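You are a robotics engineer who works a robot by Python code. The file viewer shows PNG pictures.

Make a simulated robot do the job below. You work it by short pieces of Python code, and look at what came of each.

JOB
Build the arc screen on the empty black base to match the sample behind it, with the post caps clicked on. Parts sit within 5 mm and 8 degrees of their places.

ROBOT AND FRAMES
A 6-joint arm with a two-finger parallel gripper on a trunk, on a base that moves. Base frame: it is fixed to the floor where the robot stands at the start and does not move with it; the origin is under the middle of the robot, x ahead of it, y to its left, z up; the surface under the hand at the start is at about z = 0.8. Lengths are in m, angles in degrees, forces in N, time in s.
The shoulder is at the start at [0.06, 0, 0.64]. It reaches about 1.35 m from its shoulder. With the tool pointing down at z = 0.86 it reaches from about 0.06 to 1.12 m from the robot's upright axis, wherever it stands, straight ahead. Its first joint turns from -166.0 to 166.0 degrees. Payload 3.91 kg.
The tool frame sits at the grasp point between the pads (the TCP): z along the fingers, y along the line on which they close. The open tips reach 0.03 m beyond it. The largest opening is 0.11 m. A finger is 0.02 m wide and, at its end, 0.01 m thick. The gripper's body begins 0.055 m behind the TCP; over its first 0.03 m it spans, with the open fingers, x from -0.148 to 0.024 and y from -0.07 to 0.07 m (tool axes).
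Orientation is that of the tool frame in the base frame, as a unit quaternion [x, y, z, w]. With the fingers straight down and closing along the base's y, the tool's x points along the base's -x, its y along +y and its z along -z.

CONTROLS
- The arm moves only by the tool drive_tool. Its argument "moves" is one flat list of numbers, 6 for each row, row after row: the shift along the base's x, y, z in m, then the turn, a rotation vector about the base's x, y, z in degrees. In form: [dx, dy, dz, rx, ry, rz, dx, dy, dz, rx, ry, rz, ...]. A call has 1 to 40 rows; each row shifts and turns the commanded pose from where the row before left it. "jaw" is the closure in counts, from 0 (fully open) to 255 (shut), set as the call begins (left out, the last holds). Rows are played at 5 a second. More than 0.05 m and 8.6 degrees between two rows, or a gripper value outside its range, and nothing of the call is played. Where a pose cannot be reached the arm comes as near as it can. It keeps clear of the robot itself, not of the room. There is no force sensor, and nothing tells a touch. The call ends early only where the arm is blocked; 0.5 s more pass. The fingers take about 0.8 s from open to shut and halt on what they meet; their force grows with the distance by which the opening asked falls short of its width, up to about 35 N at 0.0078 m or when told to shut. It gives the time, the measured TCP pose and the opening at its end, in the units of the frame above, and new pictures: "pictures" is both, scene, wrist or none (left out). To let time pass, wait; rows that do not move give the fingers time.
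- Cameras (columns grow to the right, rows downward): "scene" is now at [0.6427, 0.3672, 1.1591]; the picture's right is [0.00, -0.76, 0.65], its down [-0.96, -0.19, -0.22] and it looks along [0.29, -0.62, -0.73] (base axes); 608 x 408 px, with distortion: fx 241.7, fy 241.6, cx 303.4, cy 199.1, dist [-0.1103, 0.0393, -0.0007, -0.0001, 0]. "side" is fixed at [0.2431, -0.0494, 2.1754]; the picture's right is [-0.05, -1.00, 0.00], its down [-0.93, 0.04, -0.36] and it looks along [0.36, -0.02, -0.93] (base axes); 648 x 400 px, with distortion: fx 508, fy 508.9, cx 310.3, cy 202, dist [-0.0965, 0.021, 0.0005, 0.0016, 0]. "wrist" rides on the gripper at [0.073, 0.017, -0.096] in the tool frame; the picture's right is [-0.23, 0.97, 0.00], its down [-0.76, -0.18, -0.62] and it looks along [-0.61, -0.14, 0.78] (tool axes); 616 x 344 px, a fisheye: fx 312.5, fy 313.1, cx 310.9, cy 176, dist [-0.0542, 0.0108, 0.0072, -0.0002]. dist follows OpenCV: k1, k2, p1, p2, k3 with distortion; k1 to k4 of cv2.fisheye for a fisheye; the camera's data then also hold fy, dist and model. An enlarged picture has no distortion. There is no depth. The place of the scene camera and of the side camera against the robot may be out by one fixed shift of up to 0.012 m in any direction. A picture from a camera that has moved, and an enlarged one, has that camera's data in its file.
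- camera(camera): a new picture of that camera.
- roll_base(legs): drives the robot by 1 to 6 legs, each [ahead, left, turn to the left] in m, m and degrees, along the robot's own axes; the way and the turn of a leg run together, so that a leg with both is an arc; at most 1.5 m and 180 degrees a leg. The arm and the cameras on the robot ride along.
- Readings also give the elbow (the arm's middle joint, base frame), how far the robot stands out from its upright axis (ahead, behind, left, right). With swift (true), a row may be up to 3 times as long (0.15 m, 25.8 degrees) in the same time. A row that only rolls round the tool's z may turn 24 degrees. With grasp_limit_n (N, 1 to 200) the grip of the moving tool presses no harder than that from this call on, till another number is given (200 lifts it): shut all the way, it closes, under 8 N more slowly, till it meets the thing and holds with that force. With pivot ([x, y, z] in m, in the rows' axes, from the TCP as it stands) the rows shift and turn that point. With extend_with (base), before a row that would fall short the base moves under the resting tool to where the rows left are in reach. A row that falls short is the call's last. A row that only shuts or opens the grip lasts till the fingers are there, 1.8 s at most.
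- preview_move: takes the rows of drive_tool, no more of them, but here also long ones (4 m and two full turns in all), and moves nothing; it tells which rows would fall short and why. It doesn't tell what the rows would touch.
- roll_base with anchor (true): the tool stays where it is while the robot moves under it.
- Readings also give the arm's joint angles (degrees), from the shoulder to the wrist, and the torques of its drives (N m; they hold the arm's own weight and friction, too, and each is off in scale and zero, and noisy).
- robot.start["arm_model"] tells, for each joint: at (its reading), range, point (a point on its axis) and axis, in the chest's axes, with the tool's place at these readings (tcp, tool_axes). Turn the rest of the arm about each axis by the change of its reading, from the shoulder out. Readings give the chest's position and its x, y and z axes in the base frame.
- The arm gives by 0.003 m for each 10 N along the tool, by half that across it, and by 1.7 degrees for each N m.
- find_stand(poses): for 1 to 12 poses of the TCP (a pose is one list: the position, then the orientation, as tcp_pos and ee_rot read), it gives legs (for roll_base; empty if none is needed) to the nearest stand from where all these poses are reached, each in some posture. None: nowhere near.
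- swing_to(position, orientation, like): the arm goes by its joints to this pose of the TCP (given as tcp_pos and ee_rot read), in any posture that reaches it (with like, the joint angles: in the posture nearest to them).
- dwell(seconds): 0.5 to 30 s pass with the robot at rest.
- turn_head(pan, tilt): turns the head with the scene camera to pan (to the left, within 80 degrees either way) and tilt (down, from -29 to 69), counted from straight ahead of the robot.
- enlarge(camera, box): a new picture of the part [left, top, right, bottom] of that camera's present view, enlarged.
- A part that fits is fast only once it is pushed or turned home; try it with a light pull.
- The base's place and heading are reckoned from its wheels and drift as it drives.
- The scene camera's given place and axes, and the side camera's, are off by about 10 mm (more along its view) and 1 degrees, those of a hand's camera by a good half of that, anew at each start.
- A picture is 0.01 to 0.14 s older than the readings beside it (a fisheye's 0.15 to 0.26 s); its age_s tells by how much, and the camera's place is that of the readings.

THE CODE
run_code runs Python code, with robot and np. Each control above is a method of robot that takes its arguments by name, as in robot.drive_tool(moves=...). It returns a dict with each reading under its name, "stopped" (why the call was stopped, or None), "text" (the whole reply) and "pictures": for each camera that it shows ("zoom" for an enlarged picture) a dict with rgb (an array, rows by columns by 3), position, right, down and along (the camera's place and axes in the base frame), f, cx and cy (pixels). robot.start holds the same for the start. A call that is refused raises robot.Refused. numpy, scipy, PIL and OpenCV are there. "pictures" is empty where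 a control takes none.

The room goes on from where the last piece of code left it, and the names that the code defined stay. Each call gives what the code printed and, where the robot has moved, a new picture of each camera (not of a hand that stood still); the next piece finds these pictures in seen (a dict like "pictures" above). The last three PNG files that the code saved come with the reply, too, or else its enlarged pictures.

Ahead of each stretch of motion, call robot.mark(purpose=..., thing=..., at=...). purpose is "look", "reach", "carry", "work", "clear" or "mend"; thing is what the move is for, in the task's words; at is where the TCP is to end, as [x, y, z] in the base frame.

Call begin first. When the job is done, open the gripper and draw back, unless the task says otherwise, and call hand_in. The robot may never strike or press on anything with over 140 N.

Request:
begin()

```text
The code runs in /workdir/runs/start0.
time_s: 0.0
tcp_pos: [0.5002, 0.4359, 1.1092]
ee_rot: [0.0, 1.0, -0.001, -0.001]
opening: 0.1098
joint angles: [-44.8, 2.6, 0.0, 83.2, 0.0, 94.1, 44.8]
joint torques: [0.47, -25.37, 2.26, -27.18, -0.05, -0.1, -0.02]
elbow: [0.1131, 0.0507, 1.2301]
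robot x, y, heading: [0.0008, 0.0019, 0.2]
stands out: [0.65, 0.305, 0.505, 0.305]
chest position: [0.0619, 0.0016, 0.6383]
chest axes: [[1.0, 0.0, -0.0026], [0.0, 1.0, -0.0016], [0.0026, 0.0016, 1.0]]
head pan, tilt: [-40.5, -16.8]
at 0 s; pictures: scene, wrist, side
```

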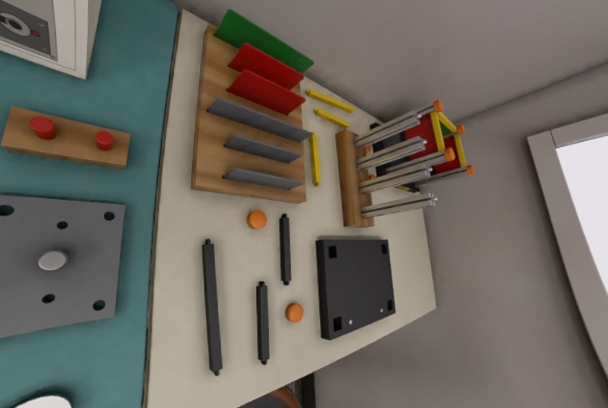

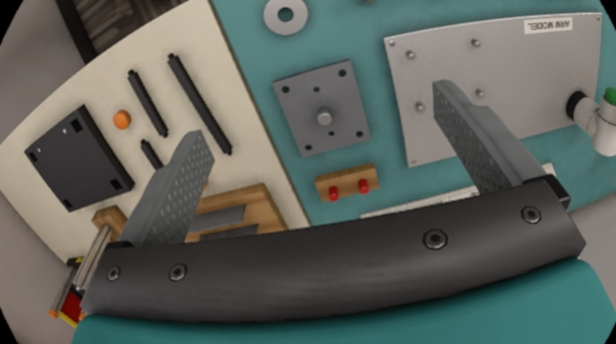

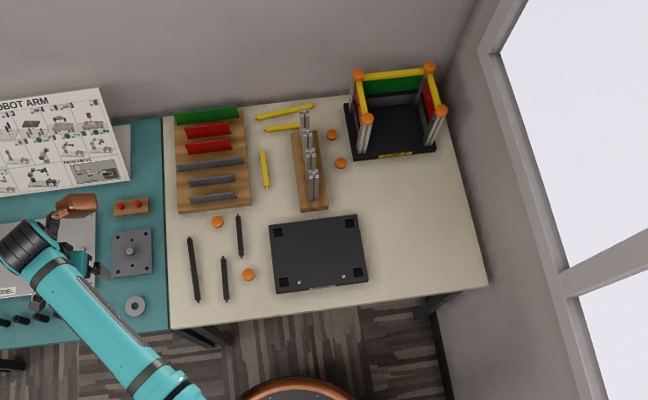

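```python
import numpy as np, cv2
from PIL import Image
print(robot.start.keys())
print(robot.start['text'])
print(robot.start['arm_model'])
def save(p,name):
    Image.fromarray(p['rgb']).save(name)
Z={}
for nm,box in dict(sample=[330,50,470,170],rack=[160,95,350,225],base=[170,200,390,320]).items():
    r=robot.enlarge(camera='side',box=box)
    Z[nm]=r['pictures']['zoom']
    print({k:v for k,v in Z[nm].items() if k!='rgb'},Z[nm]['rgb'].shape)
    save(Z[nm],nm+'.png')
```

```text
dict_keys(['stopped', 'text', 'time_s', 'tcp_pos', 'ee_rot', 'opening', 'joint angles', 'joint torques', 'elbow', 'robot x, y, heading', 'stands out', 'chest position', 'chest axes', 'head pan, tilt', 'pictures', 'arm_model'])
time_s: 0.0
tcp_pos: [0.5002, 0.4359, 1.1092]
ee_rot: [0.0, 1.0, -0.001, -0.001]
opening: 0.1098
joint angles: [-44.8, 2.6, 0.0, 83.2, 0.0, 94.1, 44.8]
joint torques: [0.47, -25.37, 2.26, -27.18, -0.05, -0.1, -0.02]
elbow: [0.1131, 0.0507, 1.2301]
robot x, y, heading: [0.0008, 0.0019, 0.2]
stands out: [0.65, 0.305, 0.505, 0.305]
chest position: [0.0619, 0.0016, 0.6383]
chest axes: [[1.0, 0.0, -0.0026], [0.0, 1.0, -0.0016], [0.0026, 0.0016, 1.0]]
head pan, tilt: [-40.5, -16.8]
{'at': [-44.77, 2.58, 0.0, 83.19, -0.04, 94.14, 44.76], 'range': [[-164.0, 164.0], [-84.0, 118.0], [0.0, 0.0], [2.0, 147.0], [-164.0, 164.0], [-115.0, 115.0], [-172.0, 172.0]], 'point': [[-0.0013, -0.0008, -0.1493], [-0.0016, -0.001, 0.0007], [0.0036, 0.0043, 0.1784], [0.0486, 0.0494, 0.591], [0.17, 0.1699, 0.6505], [0.4334, 0.4312, 0.679], [0.4337, 0.4313, 0.609]], 'axis': [[0.0026, 0.0016, -1.0], [-0.7043, 0.7099, -0.0007], [0.0, 0.0, 0.0], [-0.7043, 0.7099, -0.0007], [0.7078, 0.7022, 0.0766], [-0.7042, 0.71, -0.0014], [0.0042, 0.0021, -1.0]], 'slides': [False, False, False, False, False, False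, False], 'tcp': [0.4342, 0.4316, 0.474], 'tool_axes': [[-1.0, 0.0, -0.0042], [0.0, 1.0, 0.0021], [0.0042, 0.0021, -1.0]]}
{'position': array([ 0.2431, -0.0494,  2.1754]), 'right': array([-0.0451, -0.999 ,  0.    ]), 'down': array([-0.9306,  0.042 , -0.3636]), 'along': array([ 0.3632, -0.0164, -0.9315]), 'f': 1649.3, 'cx': 28.4, 'cy': 501.4, 'age_s': 0.065} (398, 648, 3)
{'position': array([ 0.2431, -0.0494,  2.1754]), 'right': array([-0.0451, -0.999 ,  0.    ]), 'down': array([-0.9306,  0.042 , -0.3636]), 'along': array([ 0.3632, -0.0164, -0.9315]), 'f': 1536.8, 'cx': 494.3, 'cy': 327.6, 'age_s': 0.065} (398, 648, 3)
{'position': array([ 0.2431, -0.0494,  2.1754]), 'right': array([-0.0451, -0.999 ,  0.    ]), 'down': array([-0.9306,  0.042 , -0.3636]), 'along': array([ 0.3632, -0.0164, -0.9315]), 'f': 1479.4, 'cx': 414.4, 'cy': 28.0, 'age_s': 0.065} (398, 648, 3)
at 0 s; pictures: sample.png, rack.png, base.png
```

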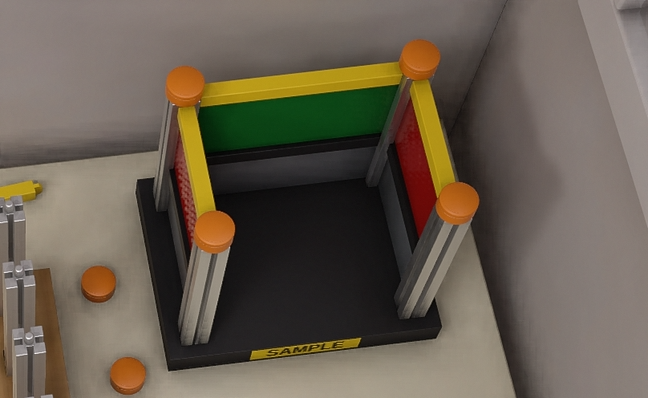

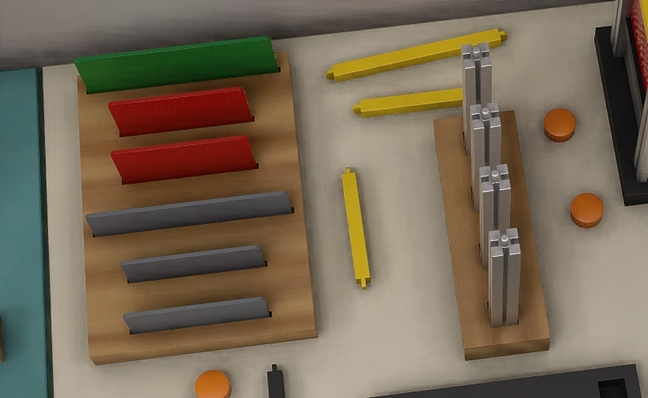

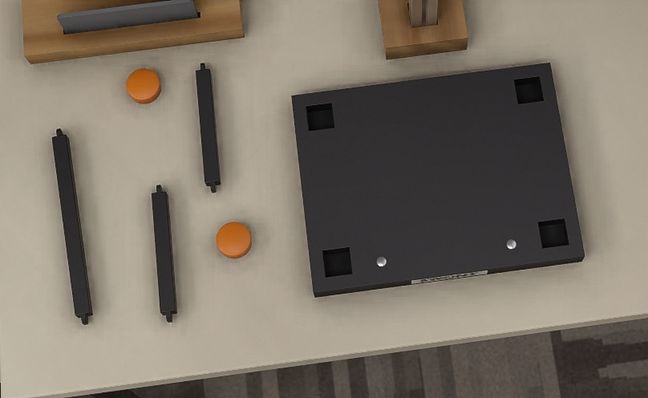

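```python
def zoom(cam,box,name=None):
    r=robot.enlarge(camera=cam,box=box)
    p=r['pictures']['zoom']
    if name:
        Z[name]=p; save(p,name+'.png')
    return p
zoom('scene',[360,85,490,205],'s_sample')
zoom('scene',[330,110,450,235],'s_posts')
zoom('scene',[300,225,410,345],'s_base')
for k,v in robot.start['pictures'].items(): print(k,{a:b for a,b in v.items() if a!='rgb'})
```

```text
scene {'position': array([0.6427, 0.3672, 1.1591]), 'right': array([ 7.000e-04, -7.599e-01,  6.500e-01]), 'down': array([-0.9578, -0.1874, -0.2181]), 'along': array([ 0.2876, -0.6224, -0.7279]), 'f': 241.7, 'cx': 303.4, 'cy': 199.1, 'fy': 241.6, 'dist': array([-1.103e-01,  3.930e-02, -7.000e-04, -1.000e-04,  0.000e+00]), 'model': 'radial', 'age_s': 0.062}
wrist {'position': array([0.4267, 0.4519, 1.2036]), 'right': array([ 0.2265,  0.9741, -0.0016]), 'down': array([ 0.7632, -0.1765,  0.6215]), 'along': array([ 0.6051, -0.1419, -0.7834]), 'f': 312.5, 'cx': 310.9, 'cy': 176.0, 'fy': 313.1, 'dist': array([-0.0542,  0.0108,  0.0072, -0.0002]), 'model': 'fisheye', 'age_s': 0.192}
side {'position': array([ 0.2431, -0.0494,  2.1754]), 'right': array([-0.0451, -0.999 ,  0.    ]), 'down': array([-0.9306,  0.042 , -0.3636]), 'along': array([ 0.3632, -0.0164, -0.9315]), 'f': 508.0, 'cx': 310.3, 'cy': 202.0, 'fy': 508.9, 'dist': array([-0.0965,  0.021 ,  0.0005,  0.0016,  0.    ]), 'model': 'radial', 'age_s': 0.065}
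at 0 s; pictures: s_sample.png, s_posts.png, s_base.png
```

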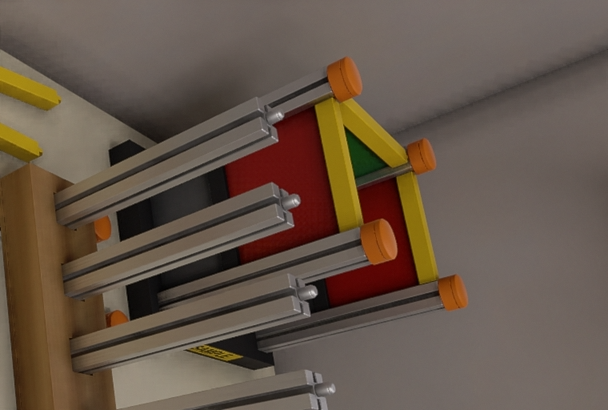

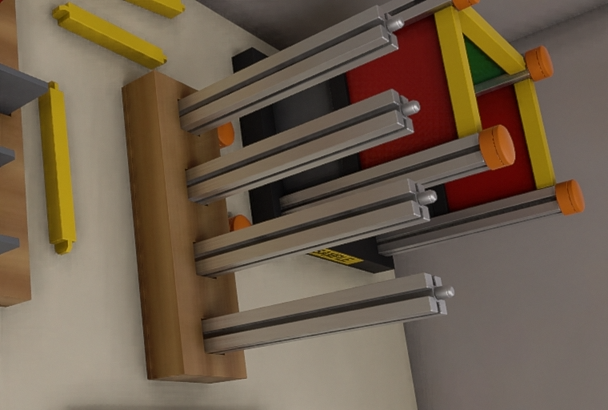

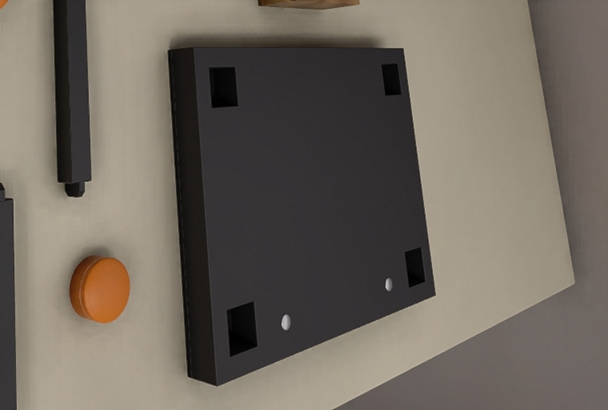

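```python
zoom('side',[0,170,170,340],'hand')
zoom('side',[340,55,450,165],'sample2')
zoom('side',[285,100,365,215],'posts2')
```

```text
at 0 s; pictures: hand.png, sample2.png, posts2.png
```

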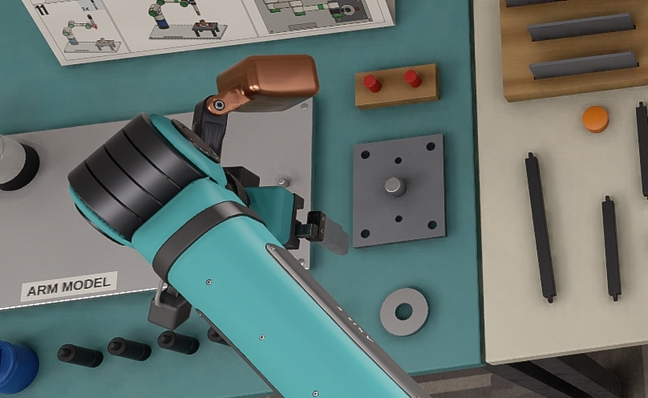

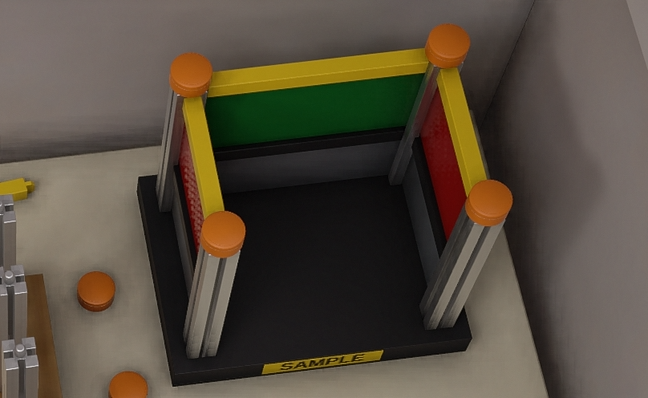

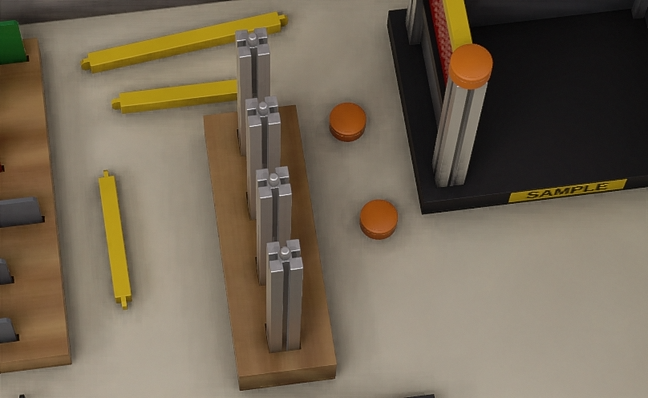

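```python
zoom('side',[262,205,372,300],'base2')
zoom('side',[170,100,260,160],'panA')
zoom('side',[170,155,260,215],'panB')
```

```text
at 0 s; pictures: base2.png, panA.png, panB.png
```

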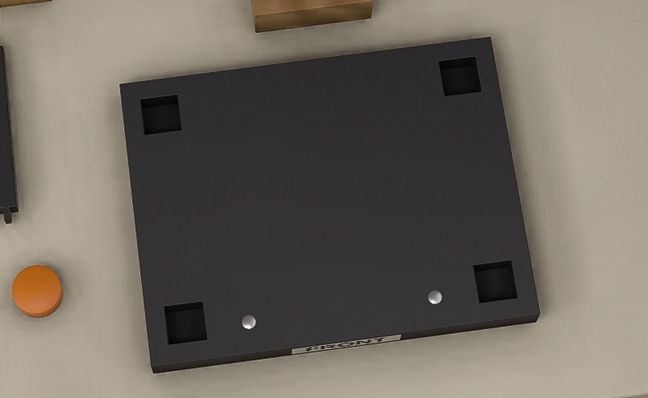

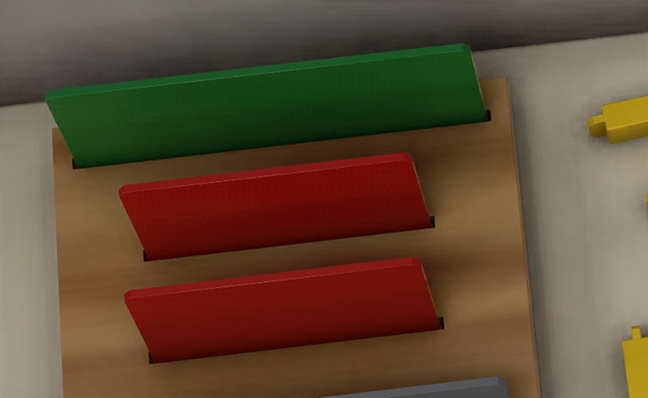

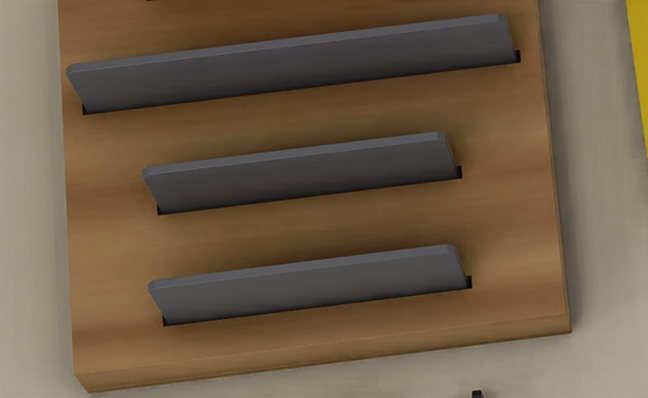

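```python
zoom('scene',[185,0,325,120],'s_panA')
zoom('scene',[185,90,325,210],'s_panB')
zoom('scene',[190,200,320,385],'s_rails')
```

```text
at 0 s; pictures: s_panA.png, s_panB.png, s_rails.png
```

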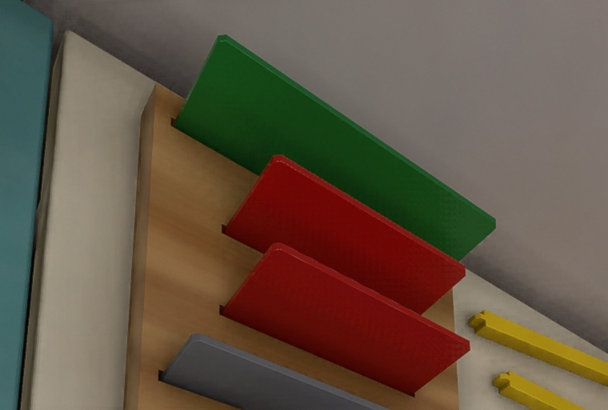

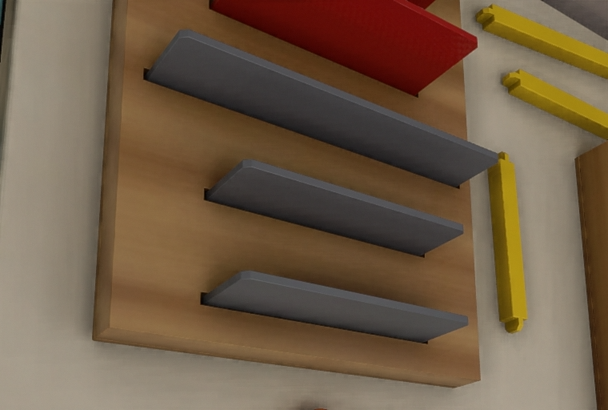

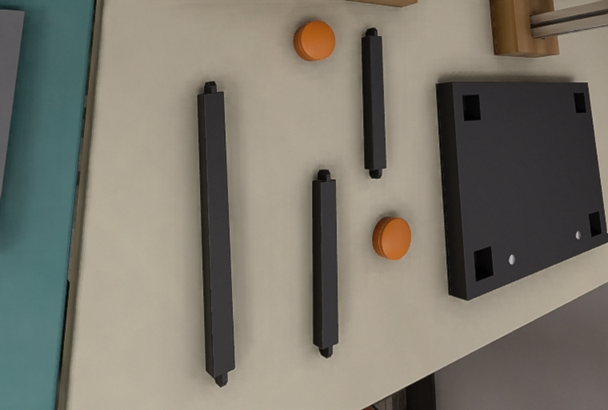

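```python
from scipy.spatial.transform import Rotation as Rot
np.set_printoptions(precision=4,suppress=True,linewidth=160)
def ray(p,uv):
    u,v=uv
    if p.get('model')=='fisheye':
        K=np.array([[p['f'],0,p['cx']],[0,p['fy'],p['cy']],[0,0,1]])
        x,y=cv2.fisheye.undistortPoints(np.array([[[u,v]]],float),K,np.array(p['dist'],float))[0,0]
    elif p.get('model')=='radial':
        K=np.array([[p['f'],0,p['cx']],[0,p['fy'],p['cy']],[0,0,1]])
        x,y=cv2.undistortPoints(np.array([[[u,v]]],float),K,np.array(p['dist'],float))[0,0]
    else:
        x=(u-p['cx'])/p['f'];y=(v-p['cy'])/p.get('fy',p['f'])
    d=x*p['right']+y*p['down']+p['along']
    return np.array(p['position']),d/np.linalg.norm(d)
def tri(obs):
    A=np.zeros((3,3));b=np.zeros(3);R=[]
    for p,uv in obs:
        o,d=ray(p,uv);M=np.eye(3)-np.outer(d,d);A+=M;b+=M@o;R.append((o,M))
    X=np.linalg.solve(A,b)
    return X,[round(float(np.linalg.norm(M@(X-o)))*1000,1) for o,M in R]
def onz(p,uv,z):
    o,d=ray(p,uv);return o+d*(z-o[2])/d[2]
for a,b in [((120.5,84.5),(192.5,48)),((490.5,37),(403,48)),((539.5,314),(435.5,294)),((152,366),(217,386)),((249,322),(286,322)),((435,297),(388.5,284.5))]:
    print(tri([(Z['base2'],a),(Z['s_base'],b)]))
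print('post tops')
for a,b in [((285,251),(450,291)),((274,178),(433,196)),((263,106),(416,106)),((252,37),(399,22))]:
    print(tri([(Z['posts2'],a),(Z['s_posts'],b)]))
print('sample caps')
for a,b in [((191,71),(349,77)),((448,42),(427,155)),((222,230),(383,241)),((490,199),(459,292))]:
    print(tri([(Z['sample2'],a),(Z['s_sample'],b)]))
print('panels')
for a,b in [((50,92),(222,36)),((467,45),(495,221)),((124,187),(277,156)),((408,155),(465,266)),((128,292),(277,244)),((417,259),(469,342))]:
    print(tri([(Z['panA'],a),(Z['s_panA'],b)]))
for a,b in [((70,67),(185,32)),((502,16),(502,153)),((147,168),(246,162)),((442,134),(463,226)),((153,282),(247,273)),((452,247),(467,318))]:
    print(tri([(Z['panB'],a),(Z['s_panB'],b)]))
print('caps')
for a,b in [((143,84),(317,41)),((233,238),(395,238))]:
    print(tri([(Z['base'],a),(Z['s_rails'],b)]))
```

```text
(array([0.6991, 0.0466, 0.8406]), [0.5, 0.5])
(array([ 0.7225, -0.2022,  0.8309]), [2.8, 2.8])
(array([ 0.5373, -0.2201,  0.8255]), [0.8, 0.8])
(array([0.5166, 0.0281, 0.8322]), [4.1, 4.1])
(array([ 0.541 , -0.0337,  0.8321]), [2.8, 2.8])
(array([ 0.5508, -0.1534,  0.8285]), [0.9, 0.9])
post tops
(array([ 0.7718, -0.0828,  1.0079]), [5.6, 5.6])
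(array([ 0.8297, -0.0782,  1.0094]), [6.8, 6.8])
(array([ 0.8885, -0.0736,  1.0105]), [8.3, 8.3])
(array([ 0.9471, -0.069 ,  1.011 ]), [9.7, 9.7])
sample caps
(array([ 1.0554, -0.2223,  1.0122]), [11.2, 11.2])
(array([ 1.0733, -0.4218,  1.0109]), [11.5, 11.5])
(array([ 0.9175, -0.2325,  1.0097]), [9.9, 9.9])
(array([ 0.9356, -0.4341,  1.0083]), [9.9, 9.9])
panels
(array([1.0193, 0.3024, 0.908 ]), [12.6, 12.6])
(array([1.0377, 0.1239, 0.9033]), [10.4, 10.4])
(array([0.9693, 0.2697, 0.9095]), [11.0, 11.0])
(array([0.9827, 0.15  , 0.9058]), [9.0, 9.0])
(array([0.916 , 0.2663, 0.9135]), [9.9, 9.9])
(array([0.9316, 0.1465, 0.9059]), [8.2, 8.2])
(array([0.8579, 0.2908, 0.9038]), [8.0, 8.0])
(array([0.8826, 0.1138, 0.8897]), [5.7, 5.7])
(array([0.8133, 0.2596, 0.9009]), [5.7, 5.7])
(array([0.8299, 0.1398, 0.8886]), [4.8, 4.8])
(array([0.7639, 0.2559, 0.9036]), [2.8, 2.8])
(array([0.7805, 0.1361, 0.8874]), [3.0, 3.0])
caps
(array([0.7169, 0.1879, 0.8438]), [0.1, 0.1])
(array([0.5713, 0.1025, 0.8277]), [4.1, 4.1])
at 0 s; pictures: none, as the robot has not moved
```

```python
def proj(p,X):
    X=np.atleast_2d(np.array(X,float))
    R=np.array([p['right'],p['down'],p['along']])
    c=(X-p['position'])@R.T
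    x=c[:,0]/c[:,2];y=c[:,1]/c[:,2]
    m=p.get('model')
    if m=='fisheye':
        r=np.hypot(c[:,0],c[:,1]);th=np.arctan2(r,c[:,2]);k=p['dist']
        td=th*(1+k[0]*th**2+k[1]*th**4+k[2]*th**6+k[3]*th**8)
        x=c[:,0]/np.maximum(r,1e-12)*td;y=c[:,1]/np.maximum(r,1e-12)*td
    elif m=='radial':
        k1,k2,p1,p2,k3=p['dist'];r2=x*x+y*y;g=1+k1*r2+k2*r2**2+k3*r2**3
        x,y=x*g+2*p1*x*y+p2*(r2+2*x*x),y*g+p1*(r2+2*y*y)+2*p2*x*y
    return np.stack([p['f']*x+p['cx'],p.get('fy',p['f'])*y+p['cy']],1)
s=robot.start
print(repr(s['tcp_pos']),repr(s['ee_rot']),s['opening'])
p=zoom('side',[20,180,120,280],'hand2')
print(proj(p,[s['pictures']['scene']['position'],s['pictures']['wrist']['position'],s['tcp_pos'],np.array(s['tcp_pos'])+[0,-0.055,-0.03]]))
zoom('wrist',[100,110,260,270],'w_fl')
zoom('wrist',[410,60,580,230],'w_fr')
print({k:v for k,v in Z['w_fl'].items() if k!='rgb'})
print({k:v for k,v in Z['w_fr'].items() if k!='rgb'})
```

```text
[0.5002, 0.4359, 1.1092] [0.0, 1.0, -0.001, -0.001] 0.1098
[[493.0798 114.9107]
 [242.7027 500.539 ]
 [375.6813 393.5679]
 [496.1222 400.7771]]
{'position': array([0.4267, 0.4519, 1.2036]), 'right': array([ 0.2265,  0.9741, -0.0016]), 'down': array([ 0.7632, -0.1765,  0.6215]), 'along': array([ 0.6051, -0.1419, -0.7834]), 'f': 878.8, 'cx': 760.7, 'cy': 254.6, 'age_s': 0.192}
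{'position': array([0.4267, 0.4519, 1.2036]), 'right': array([ 0.2265,  0.9741, -0.0016]), 'down': array([ 0.7632, -0.1765,  0.6215]), 'along': array([ 0.6051, -0.1419, -0.7834]), 'f': 607.1, 'cx': -201.5, 'cy': 407.1, 'age_s': 0.192}
at 0 s; pictures: hand2.png, w_fl.png, w_fr.png
```

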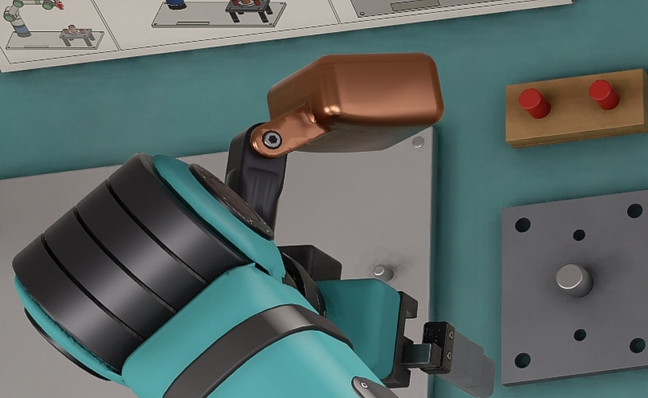

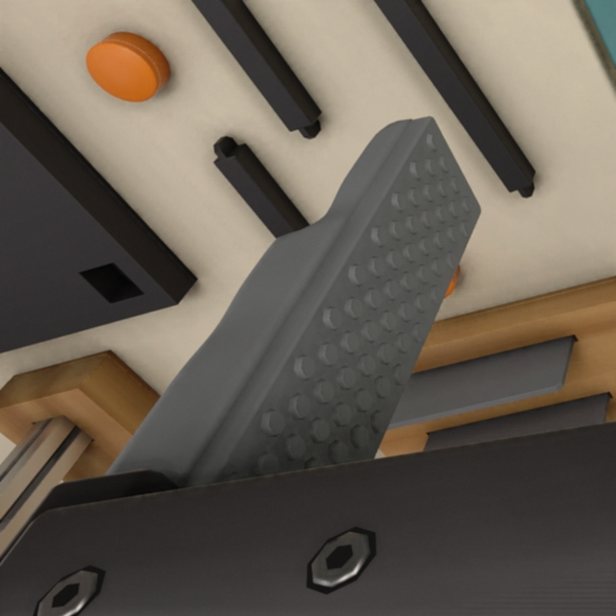

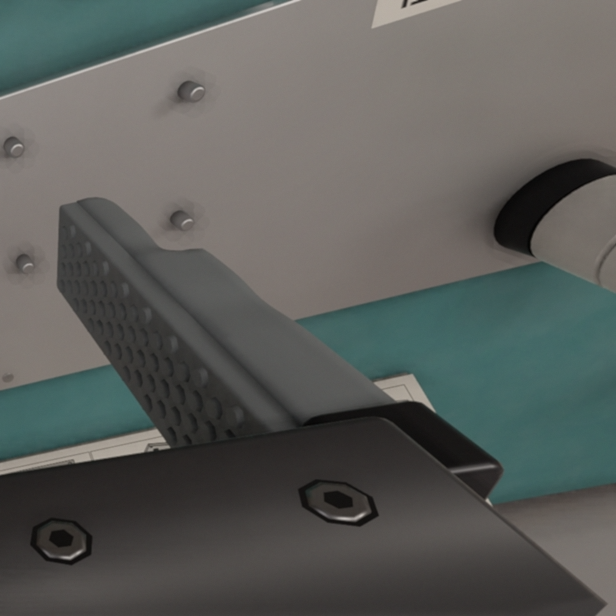

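```python
import time, pickle, os
print(os.cpu_count())
def rays_px(p,uv):
    uv=np.asarray(uv,float).reshape(-1,2)
    xd=(uv[:,0]-p['cx'])/p['f'];yd=(uv[:,1]-p['cy'])/p.get('fy',p['f'])
    m=p.get('model')
    if m=='fisheye':
        k=p['dist'];td=np.hypot(xd,yd);th=td.copy()
        for _ in range(8):
            f=th*(1+k[0]*th**2+k[1]*th**4+k[2]*th**6+k[3]*th**8)-td
            th-=f/(1+3*k[0]*th**2+5*k[1]*th**4+7*k[2]*th**6+9*k[3]*th**8)
        s=np.sin(th)/np.maximum(td,1e-12)
        return np.stack([xd*s,yd*s,np.cos(th)],1)
    x,y=xd.copy(),yd.copy()
    if m=='radial':
        k1,k2,p1,p2,k3=p['dist']
        for _ in range(25):
            r2=x*x+y*y;g=1+k1*r2+k2*r2**2+k3*r2**3
            x,y=x+0.8*((xd-2*p1*x*y-p2*(r2+2*x*x))/g-x),y+0.8*((yd-p1*(r2+2*y*y)-2*p2*x*y)/g-y)
    d=np.stack([x,y,np.ones_like(x)],1)
    return d/np.linalg.norm(d,axis=1,keepdims=True)
_rc={}
def hires(cam,box=None,S=4):
    r=robot.camera(camera=cam);p=r['pictures'][cam]
    H,W=p['rgb'].shape[:2]
    q={k:v for k,v in p.items() if k!='rgb'}
    q['f']=p['f']*S;q['fy']=p['fy']*S;q['cx']=(p['cx']+.5)*S-.5;q['cy']=(p['cy']+.5)*S-.5
    if (cam,S) not in _rc:
        uu,vv=np.meshgrid(np.arange(W*S),np.arange(H*S))
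        d=rays_px(q,np.stack([uu.ravel(),vv.ravel()],1))
        _rc[cam,S]=((d[:,0]/d[:,2]).reshape(H*S,W*S).astype(np.float32),(d[:,1]/d[:,2]).reshape(H*S,W*S).astype(np.float32))
    X,Y=_rc[cam,S]
    if box is None: box=[0,0,W,H]
    tw,th={'side':(600/S,370/S),'scene':(560/S,380/S),'wrist':(520/S,520/S)}[cam]
    nx=int(np.ceil((box[2]-box[0])/(tw-8)));ny=int(np.ceil((box[3]-box[1])/(th-8)))
    xs=np.linspace(box[0],box[2],nx+1);ys=np.linspace(box[1],box[3],ny+1)
    acc=cv2.resize(p['rgb'],(W*S,H*S),interpolation=cv2.INTER_CUBIC).astype(np.float32)*1e-4;wt=np.full((H*S,W*S),1e-4,np.float32)
    for i in range(nx):
        for j in range(ny):
            b=[int(max(0,xs[i]-4)),int(max(0,ys[j]-4)),int(min(W,xs[i+1]+4)),int(min(H,ys[j+1]+4))]
            z=robot.enlarge(camera=cam,box=b)['pictures']['zoom']
            sl=(slice(b[1]*S,b[3]*S),slice(b[0]*S,b[2]*S))
            mx=(X[sl]*z['f']+z['cx']).astype(np.float32);my=(Y[sl]*z['f']+z['cy']).astype(np.float32)
            h,w=z['rgb'].shape[:2]
            im=cv2.remap(z['rgb'],mx,my,cv2.INTER_CUBIC,borderMode=cv2.BORDER_REPLICATE).astype(np.float32)
            a=np.clip(np.minimum(np.minimum(mx,w-1-mx),np.minimum(my,h-1-my))/6,0,1)
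            hh,ww=a.shape
            fx=np.clip(np.minimum(np.arange(ww)+1,ww-np.arange(ww))/(8.*S),0,1);fy=np.clip(np.minimum(np.arange(hh)+1,hh-np.arange(hh))/(8.*S),0,1)
            a=(a*fx[None]*fy[:,None]).astype(np.float32)
            acc[sl]+=im*a[...,None];wt[sl]+=a
    q['rgb']=np.clip(acc/wt[...,None],0,255).astype(np.uint8);q['sharp']=wt>0.05
    q['cam']=cam;q['S']=S
    q['read']={k:v for k,v in r.items() if k not in('pictures','text')}
    return q
V={}
t=time.time()
V['side0']=hires('side',[20,50,500,340],6);print(time.time()-t)
V['scene0']=hires('scene',[0,0,500,408],4);print(time.time()-t)
V['wrist0']=hires('wrist',None,4);print(time.time()-t)
print(V['wrist0']['read'])
pickle.dump(V,open('V.pkl','wb'))
def crop(v,box,name,scale=1,gain=1):
    im=v['rgb'][box[1]:box[3],box[0]:box[2]]
    if gain!=1: im=(255*(im/255.)**(1/gain)).astype(np.uint8)
    if scale!=1: im=cv2.resize(im,None,fx=scale,fy=scale,interpolation=cv2.INTER_CUBIC if scale>1 else cv2.INTER_AREA)
    Image.fromarray(im).save(name)
crop(V['side0'],[900,300,3000,2040],'a.png',0.6)
crop(V['scene0'],[0,0,2432,1632],'b.png',0.5)
crop(V['wrist0'],[0,0,2464,1376],'c.png',0.5)
```

```text
2
87.92193555831909
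119.85990262031555
159.8327238559723
{'stopped': None, 'taken': ''}
at 0 s; pictures: a.png, b.png, c.png
```

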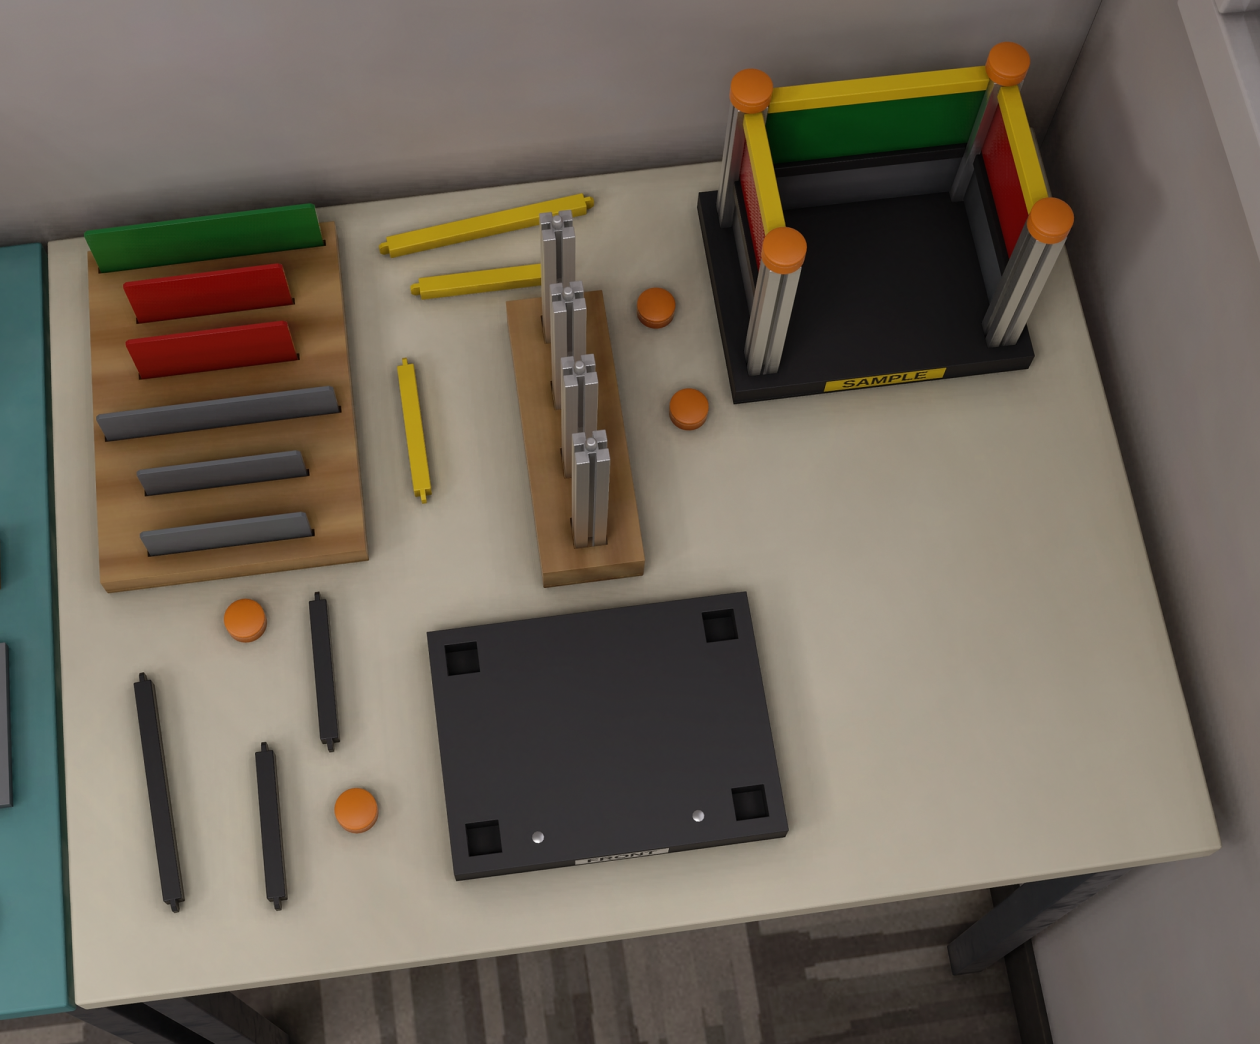

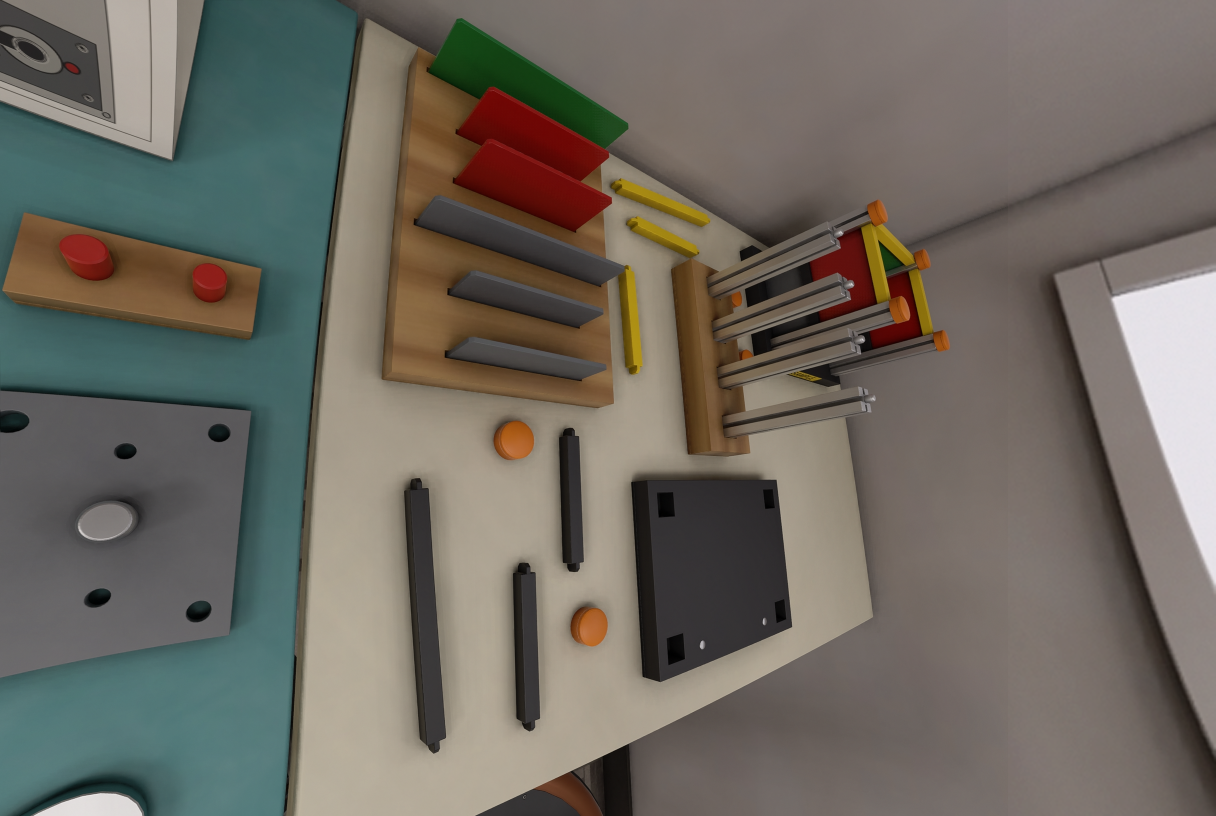

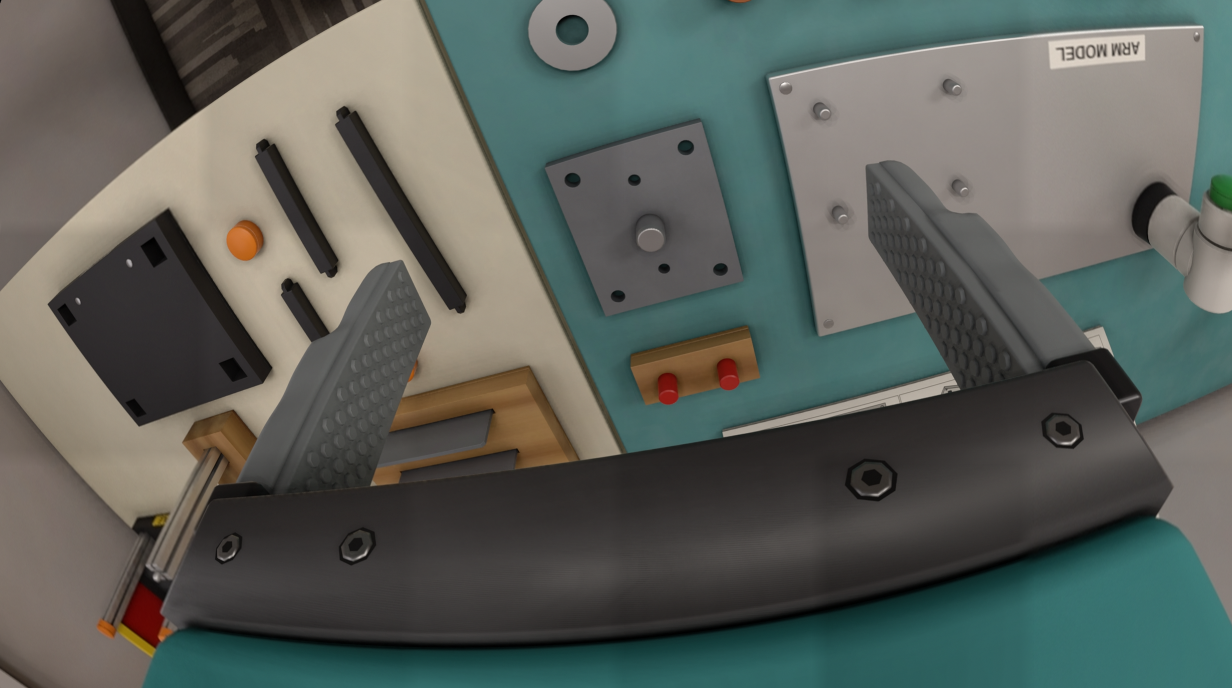

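```python
for k in V: V[k]['read']={a:b for a,b in robot.start.items() if a not in('pictures','text','arm_model')}
robot.mark(purpose='look',thing='posts and black base',at=[0.5,0.436,1.109])
r=robot.turn_head(pan=0,tilt=35)
print(r['text'])
print({k:v for k,v in r['pictures']['scene'].items() if k!='rgb'})
zoom('side',[10,180,120,290],'hand3')
```

```text
time_s: 1.5
tcp_pos: [0.5004, 0.436, 1.1094]
ee_rot: [0.0, 1.0, -0.001, -0.001]
opening: 0.1098
joint angles: [-44.8, 2.6, 0.0, 83.1, 0.0, 94.2, 44.8]
joint torques: [0.21, -25.28, 2.0, -27.57, 0.02, -0.09, -0.04]
elbow: [0.112, 0.0536, 1.2304]
robot x, y, heading: [0.0008, 0.0019, 0.2]
stands out: [0.611, 0.305, 0.505, 0.305]
chest position: [0.0619, 0.0016, 0.6383]
chest axes: [[1.0, 0.0, -0.0026], [0.0, 1.0, -0.0016], [0.0026, 0.0016, 1.0]]
head pan, tilt: [-4.0, 29.9]
cut short: leg 1
{'position': array([0.5485, 0.4275, 1.1254]), 'right': array([ 0.0002, -0.9975,  0.0712]), 'down': array([-0.8659,  0.0354,  0.4989]), 'along': array([-0.5002, -0.0617, -0.8637]), 'f': 241.7, 'cx': 303.4, 'cy': 199.1, 'fy': 241.6, 'dist': array([-0.1103,  0.0393, -0.0007, -0.0001,  0.    ]), 'model': 'radial', 'age_s': 0.068}
at 2 s; pictures: scene, wrist, side, hand3.png
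```

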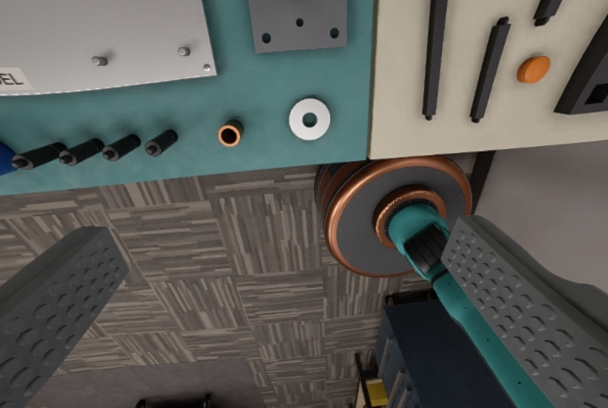

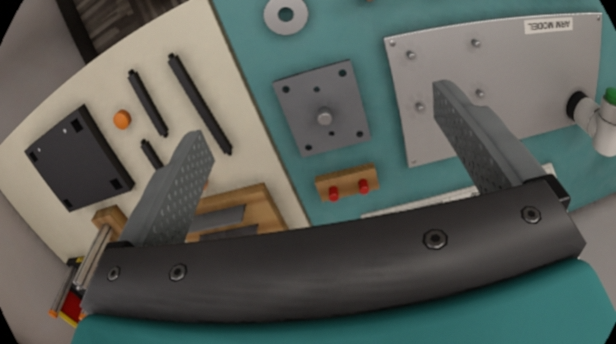

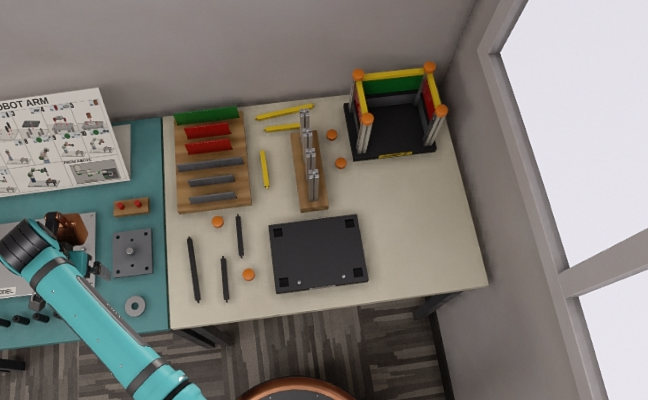

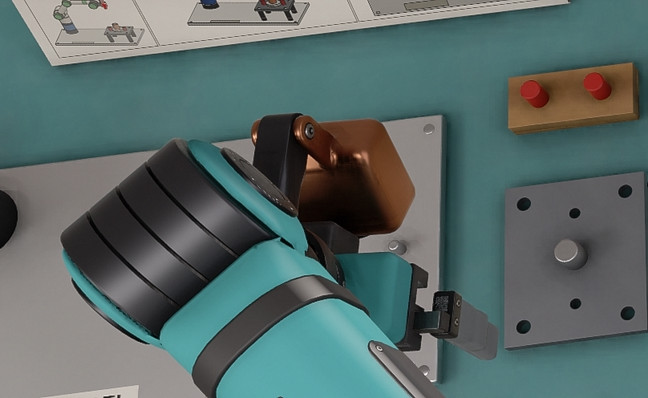

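```python
print(r['stopped'],r.keys())
LAST={a:b for a,b in r.items() if a not in('pictures','text')}
def snap(name,cam,box=None,S=4):
    q=hires(cam,box,S);q['read']=dict(LAST);q['cmd']=(CMD['p'].copy(),CMD['R']);q['name']=name;V[name]=q
    pickle.dump(q,open('v_%s.pkl'%name,'wb'));return q
R0=Rot.from_matrix(np.diag([-1.,1,-1]))
def RY(yaw,lean=0,roll=0):
    # yaw about base z; lean about tool y; roll about tool x
    return Rot.from_euler('z',yaw,degrees=True)*R0*Rot.from_euler('y',lean,degrees=True)*Rot.from_euler('x',roll,degrees=True)
CMD=dict(p=np.array([0.5003,0.436,1.1093]),R=RY(0))
for k in V: V[k]['cmd']=(CMD['p'].copy(),CMD['R']);V[k]['name']=k
def plan(wps,acc=0.5):
    """wps: list of dict(p,R,v,b): v speed m/s on the leg that ends there, b blend radius at it. -> poses at 5 Hz"""
    P=[CMD['p'].copy()]+[np.array(w['p'],float) for w in wps]
    Rs=[CMD['R']]
    for w in wps: Rs.append(w.get('R') if w.get('R') is not None else Rs[-1])
    # dense polyline in (pos, rotvec-from-start handled per leg)
    n=len(wps);L=[]
    for i in range(n):
        ang=(Rs[i+1]*Rs[i].inv()).magnitude()
        L.append(max(np.linalg.norm(P[i+1]-P[i]),ang*0.02,1e-6))
    def at(i,t):
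        rv=(Rs[i+1]*Rs[i].inv()).as_rotvec()
        return P[i]+(P[i+1]-P[i])*t,Rot.from_rotvec(rv*t)*Rs[i]
    B=[0]+[min(wps[i].get('b',0),0.49*L[i] if i>0 else 0.9*L[i],0.49*L[i+1] if i<n-2 else 0.9*L[i+1]) for i in range(n-1)]+[0]
    pts=[];vs=[]
    for i in range(n):
        t0=B[i]/L[i];t1=1-B[i+1]/L[i];v=wps[i].get('v',0.22)
        m=max(2,int((t1-t0)*L[i]/0.002)+2)
        for t in np.linspace(t0,t1,m)[(0 if i==0 else 1):]: pts.append(at(i,t));vs.append(v)
        if i<n-1 and B[i+1]>0:
            a=at(i,t1);c=at(i+1,B[i+1]/L[i+1]);v2=wps[i+1].get('v',0.22)
            ra=(a[1]*Rs[i+1].inv()).as_rotvec();rc=(c[1]*Rs[i+1].inv()).as_rotvec()
            for t in np.linspace(0,1,int(2*B[i+1]/0.002)+3)[1:]:
                pts.append(((1-t)**2*a[0]+2*t*(1-t)*P[i+1]+t*t*c[0],Rot.from_rotvec((1-t)**2*ra+t*t*rc)*Rs[i+1]));vs.append(v+(v2-v)*t)
    pos=np.array([p for p,_ in pts]);RR=Rot.concatenate([q for _,q in pts])
    dp=np.linalg.norm(np.diff(pos,axis=0),axis=1);da=np.degrees((RR[1:]*RR[:-1].inv()).magnitude())
    ds=np.maximum(np.maximum(dp,da/40*0.22),1e-7)
    v=np.array(vs,float);v[0]=v[-1]=0.015
    for i in range(1,len(v)): v[i]=min(v[i],np.sqrt(v[i-1]**2+2*acc*ds[i-1]))
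    for i in range(len(v)-2,-1,-1): v[i]=min(v[i],np.sqrt(v[i+1]**2+2*acc*ds[i]))
    T=np.r_[0,np.cumsum(ds/(0.5*(v[1:]+v[:-1])))]
    N=max(1,int(np.ceil(T[-1]/0.2-1e-6)));ts=np.linspace(0,T[-1],N+1)[1:];ts[-1]=T[-1]
    from scipy.spatial.transform import Slerp
    sl=Slerp(T,RR)
    return [(np.array([np.interp(t,T,pos[:,k]) for k in range(3)]),sl(t)) for t in ts]
def torows(poses):
    p,R=CMD['p'],CMD['R'];rows=[]
    for q,Q in poses:
        rows+=list(q-p)+list(np.degrees((Q*R.inv()).as_rotvec()));p,R=q,Q
    return [float(x) for x in rows]
LOG=[]
def report(r):
    e=(np.array(r['tcp_pos'])-CMD['p'])*1000;a=np.degrees((Rot.from_quat(r['ee_rot'])*CMD['R'].inv()).as_rotvec())
    print('t',r['time_s'],'tcp',r['tcp_pos'],'err mm',e.round(1),'deg',a.round(2),'open',r['opening'],'stopped',r['stopped'],'\n   q',r['joint angles'],'tq',r['joint torques'])
    extra=[l for l in r['text'].split('\n') if l.split(':')[0] not in LAST]
    if extra: print('   ',extra)
def play(poses,jaw=None,**kw):
    global LAST
    assert len(poses)<=40,len(poses)
    if jaw is not None: kw['jaw']=int(jaw)
    r=robot.drive_tool(moves=torows(poses),**kw)
    CMD['p'],CMD['R']=poses[-1][0].copy(),poses[-1][1]
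    report(r)
    LAST={a:b for a,b in r.items() if a not in('pictures','text')}
    LOG.append((CMD['p'].copy(),CMD['R'],LAST))
    return r
def go(wps,jaw=None,**kw): return play(plan(wps),jaw,**kw)
snap('scene1','scene',None,3)
crop(V['scene1'],[0,0,1824,1224],'a.png',0.7)
snap('side1','side',[0,180,130,320],6)
crop(V['side1'],[0,1080,780,1920],'b.png',1,1.3)
crop(V['side0'],[0,1080,780,1920],'c.png',1,1.3)
```

```text
None dict_keys(['stopped', 'text', 'time_s', 'tcp_pos', 'ee_rot', 'opening', 'joint angles', 'joint torques', 'elbow', 'robot x, y, heading', 'stands out', 'chest position', 'chest axes', 'head pan, tilt', 'cut short', 'pictures'])
at 2 s; pictures: a.png, b.png, c.png
```

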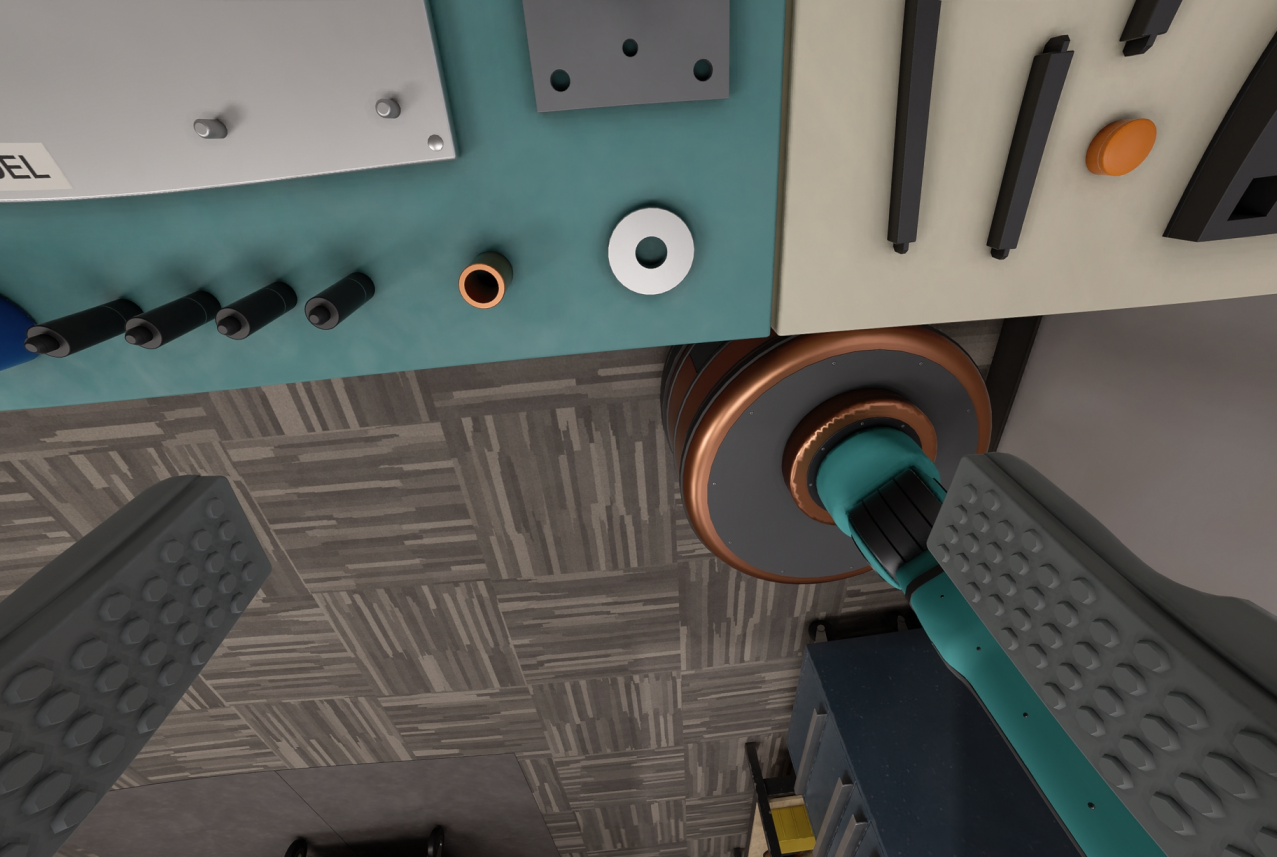

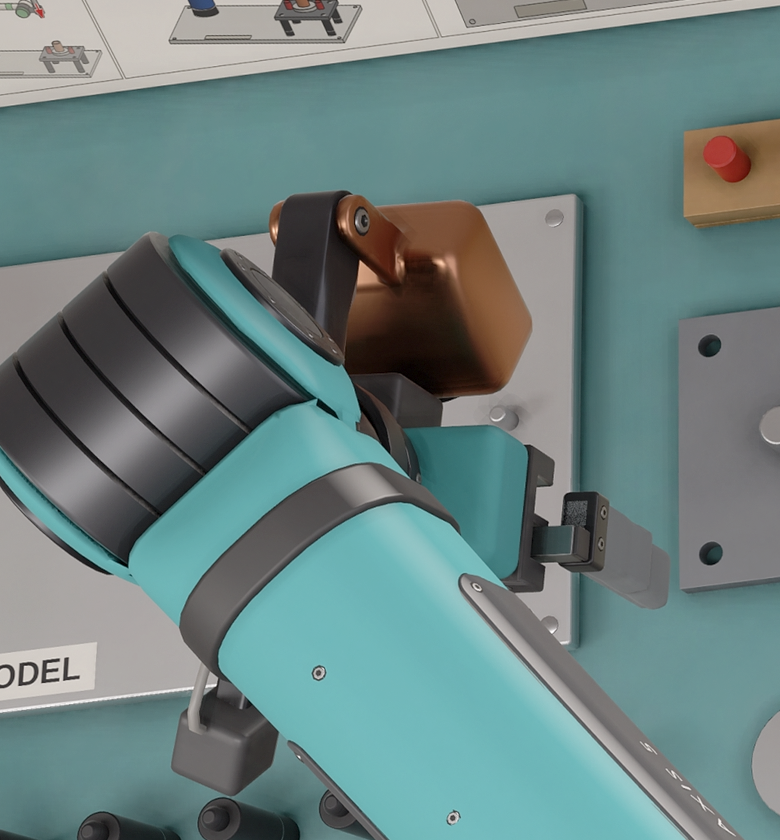

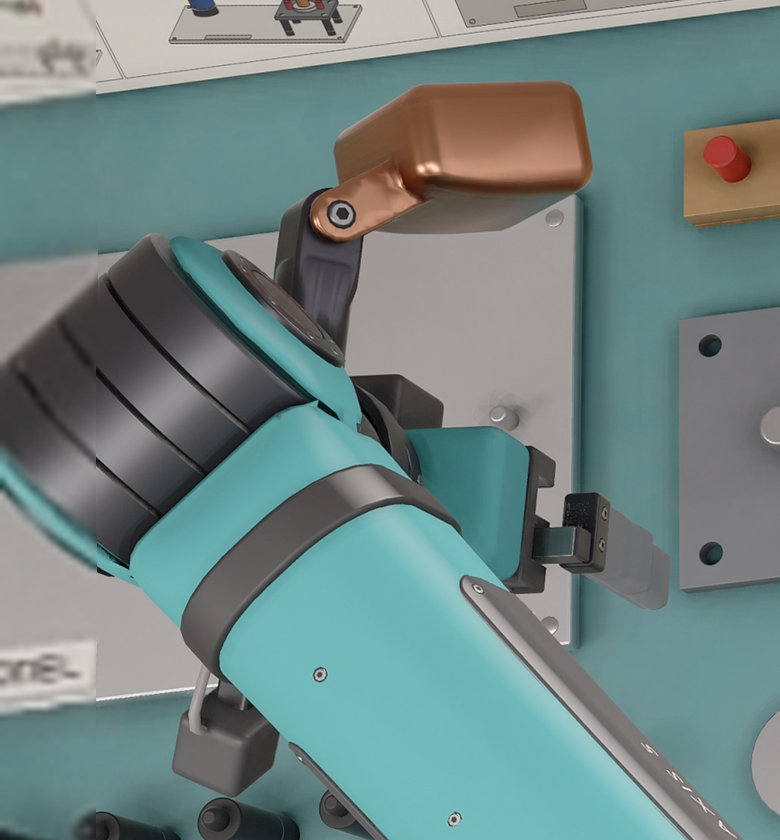

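```python
robot.mark(purpose='reach',thing='first post',at=[0.65,0.16,1.10])
r=go([dict(p=[0.65,0.16,1.10],R=RY(2.5))])
snap('scene2','scene',[0,0,608,230],4)
snap('wrist2','wrist',[0,0,616,260],4)
snap('side2','side',[110,140,260,320],6)
crop(V['scene2'],[0,0,2432,1000],'a.png',0.6)
crop(V['wrist2'],[0,0,2464,1100],'b.png',0.6)
crop(V['side2'],[660,840,1560,1920],'c.png',1,1.3)
```

```text
t 4.7 tcp [0.6473, 0.158, 1.1025] err mm [-2.7 -2.   2.5] deg [-0.12  0.11 -0.21] open 0.1098 stopped None 
   q [-15.2, 1.5, 0.0, 85.1, -0.1, 93.4, 12.8] tq [0.15, -23.78, 1.73, -27.25, -0.03, -0.09, -0.05]
    ["joints allow a turn about the tool's z of: [160.0, -180.0]"]
at 5 s; pictures: scene, wrist, side, a.png, b.png, c.png
```

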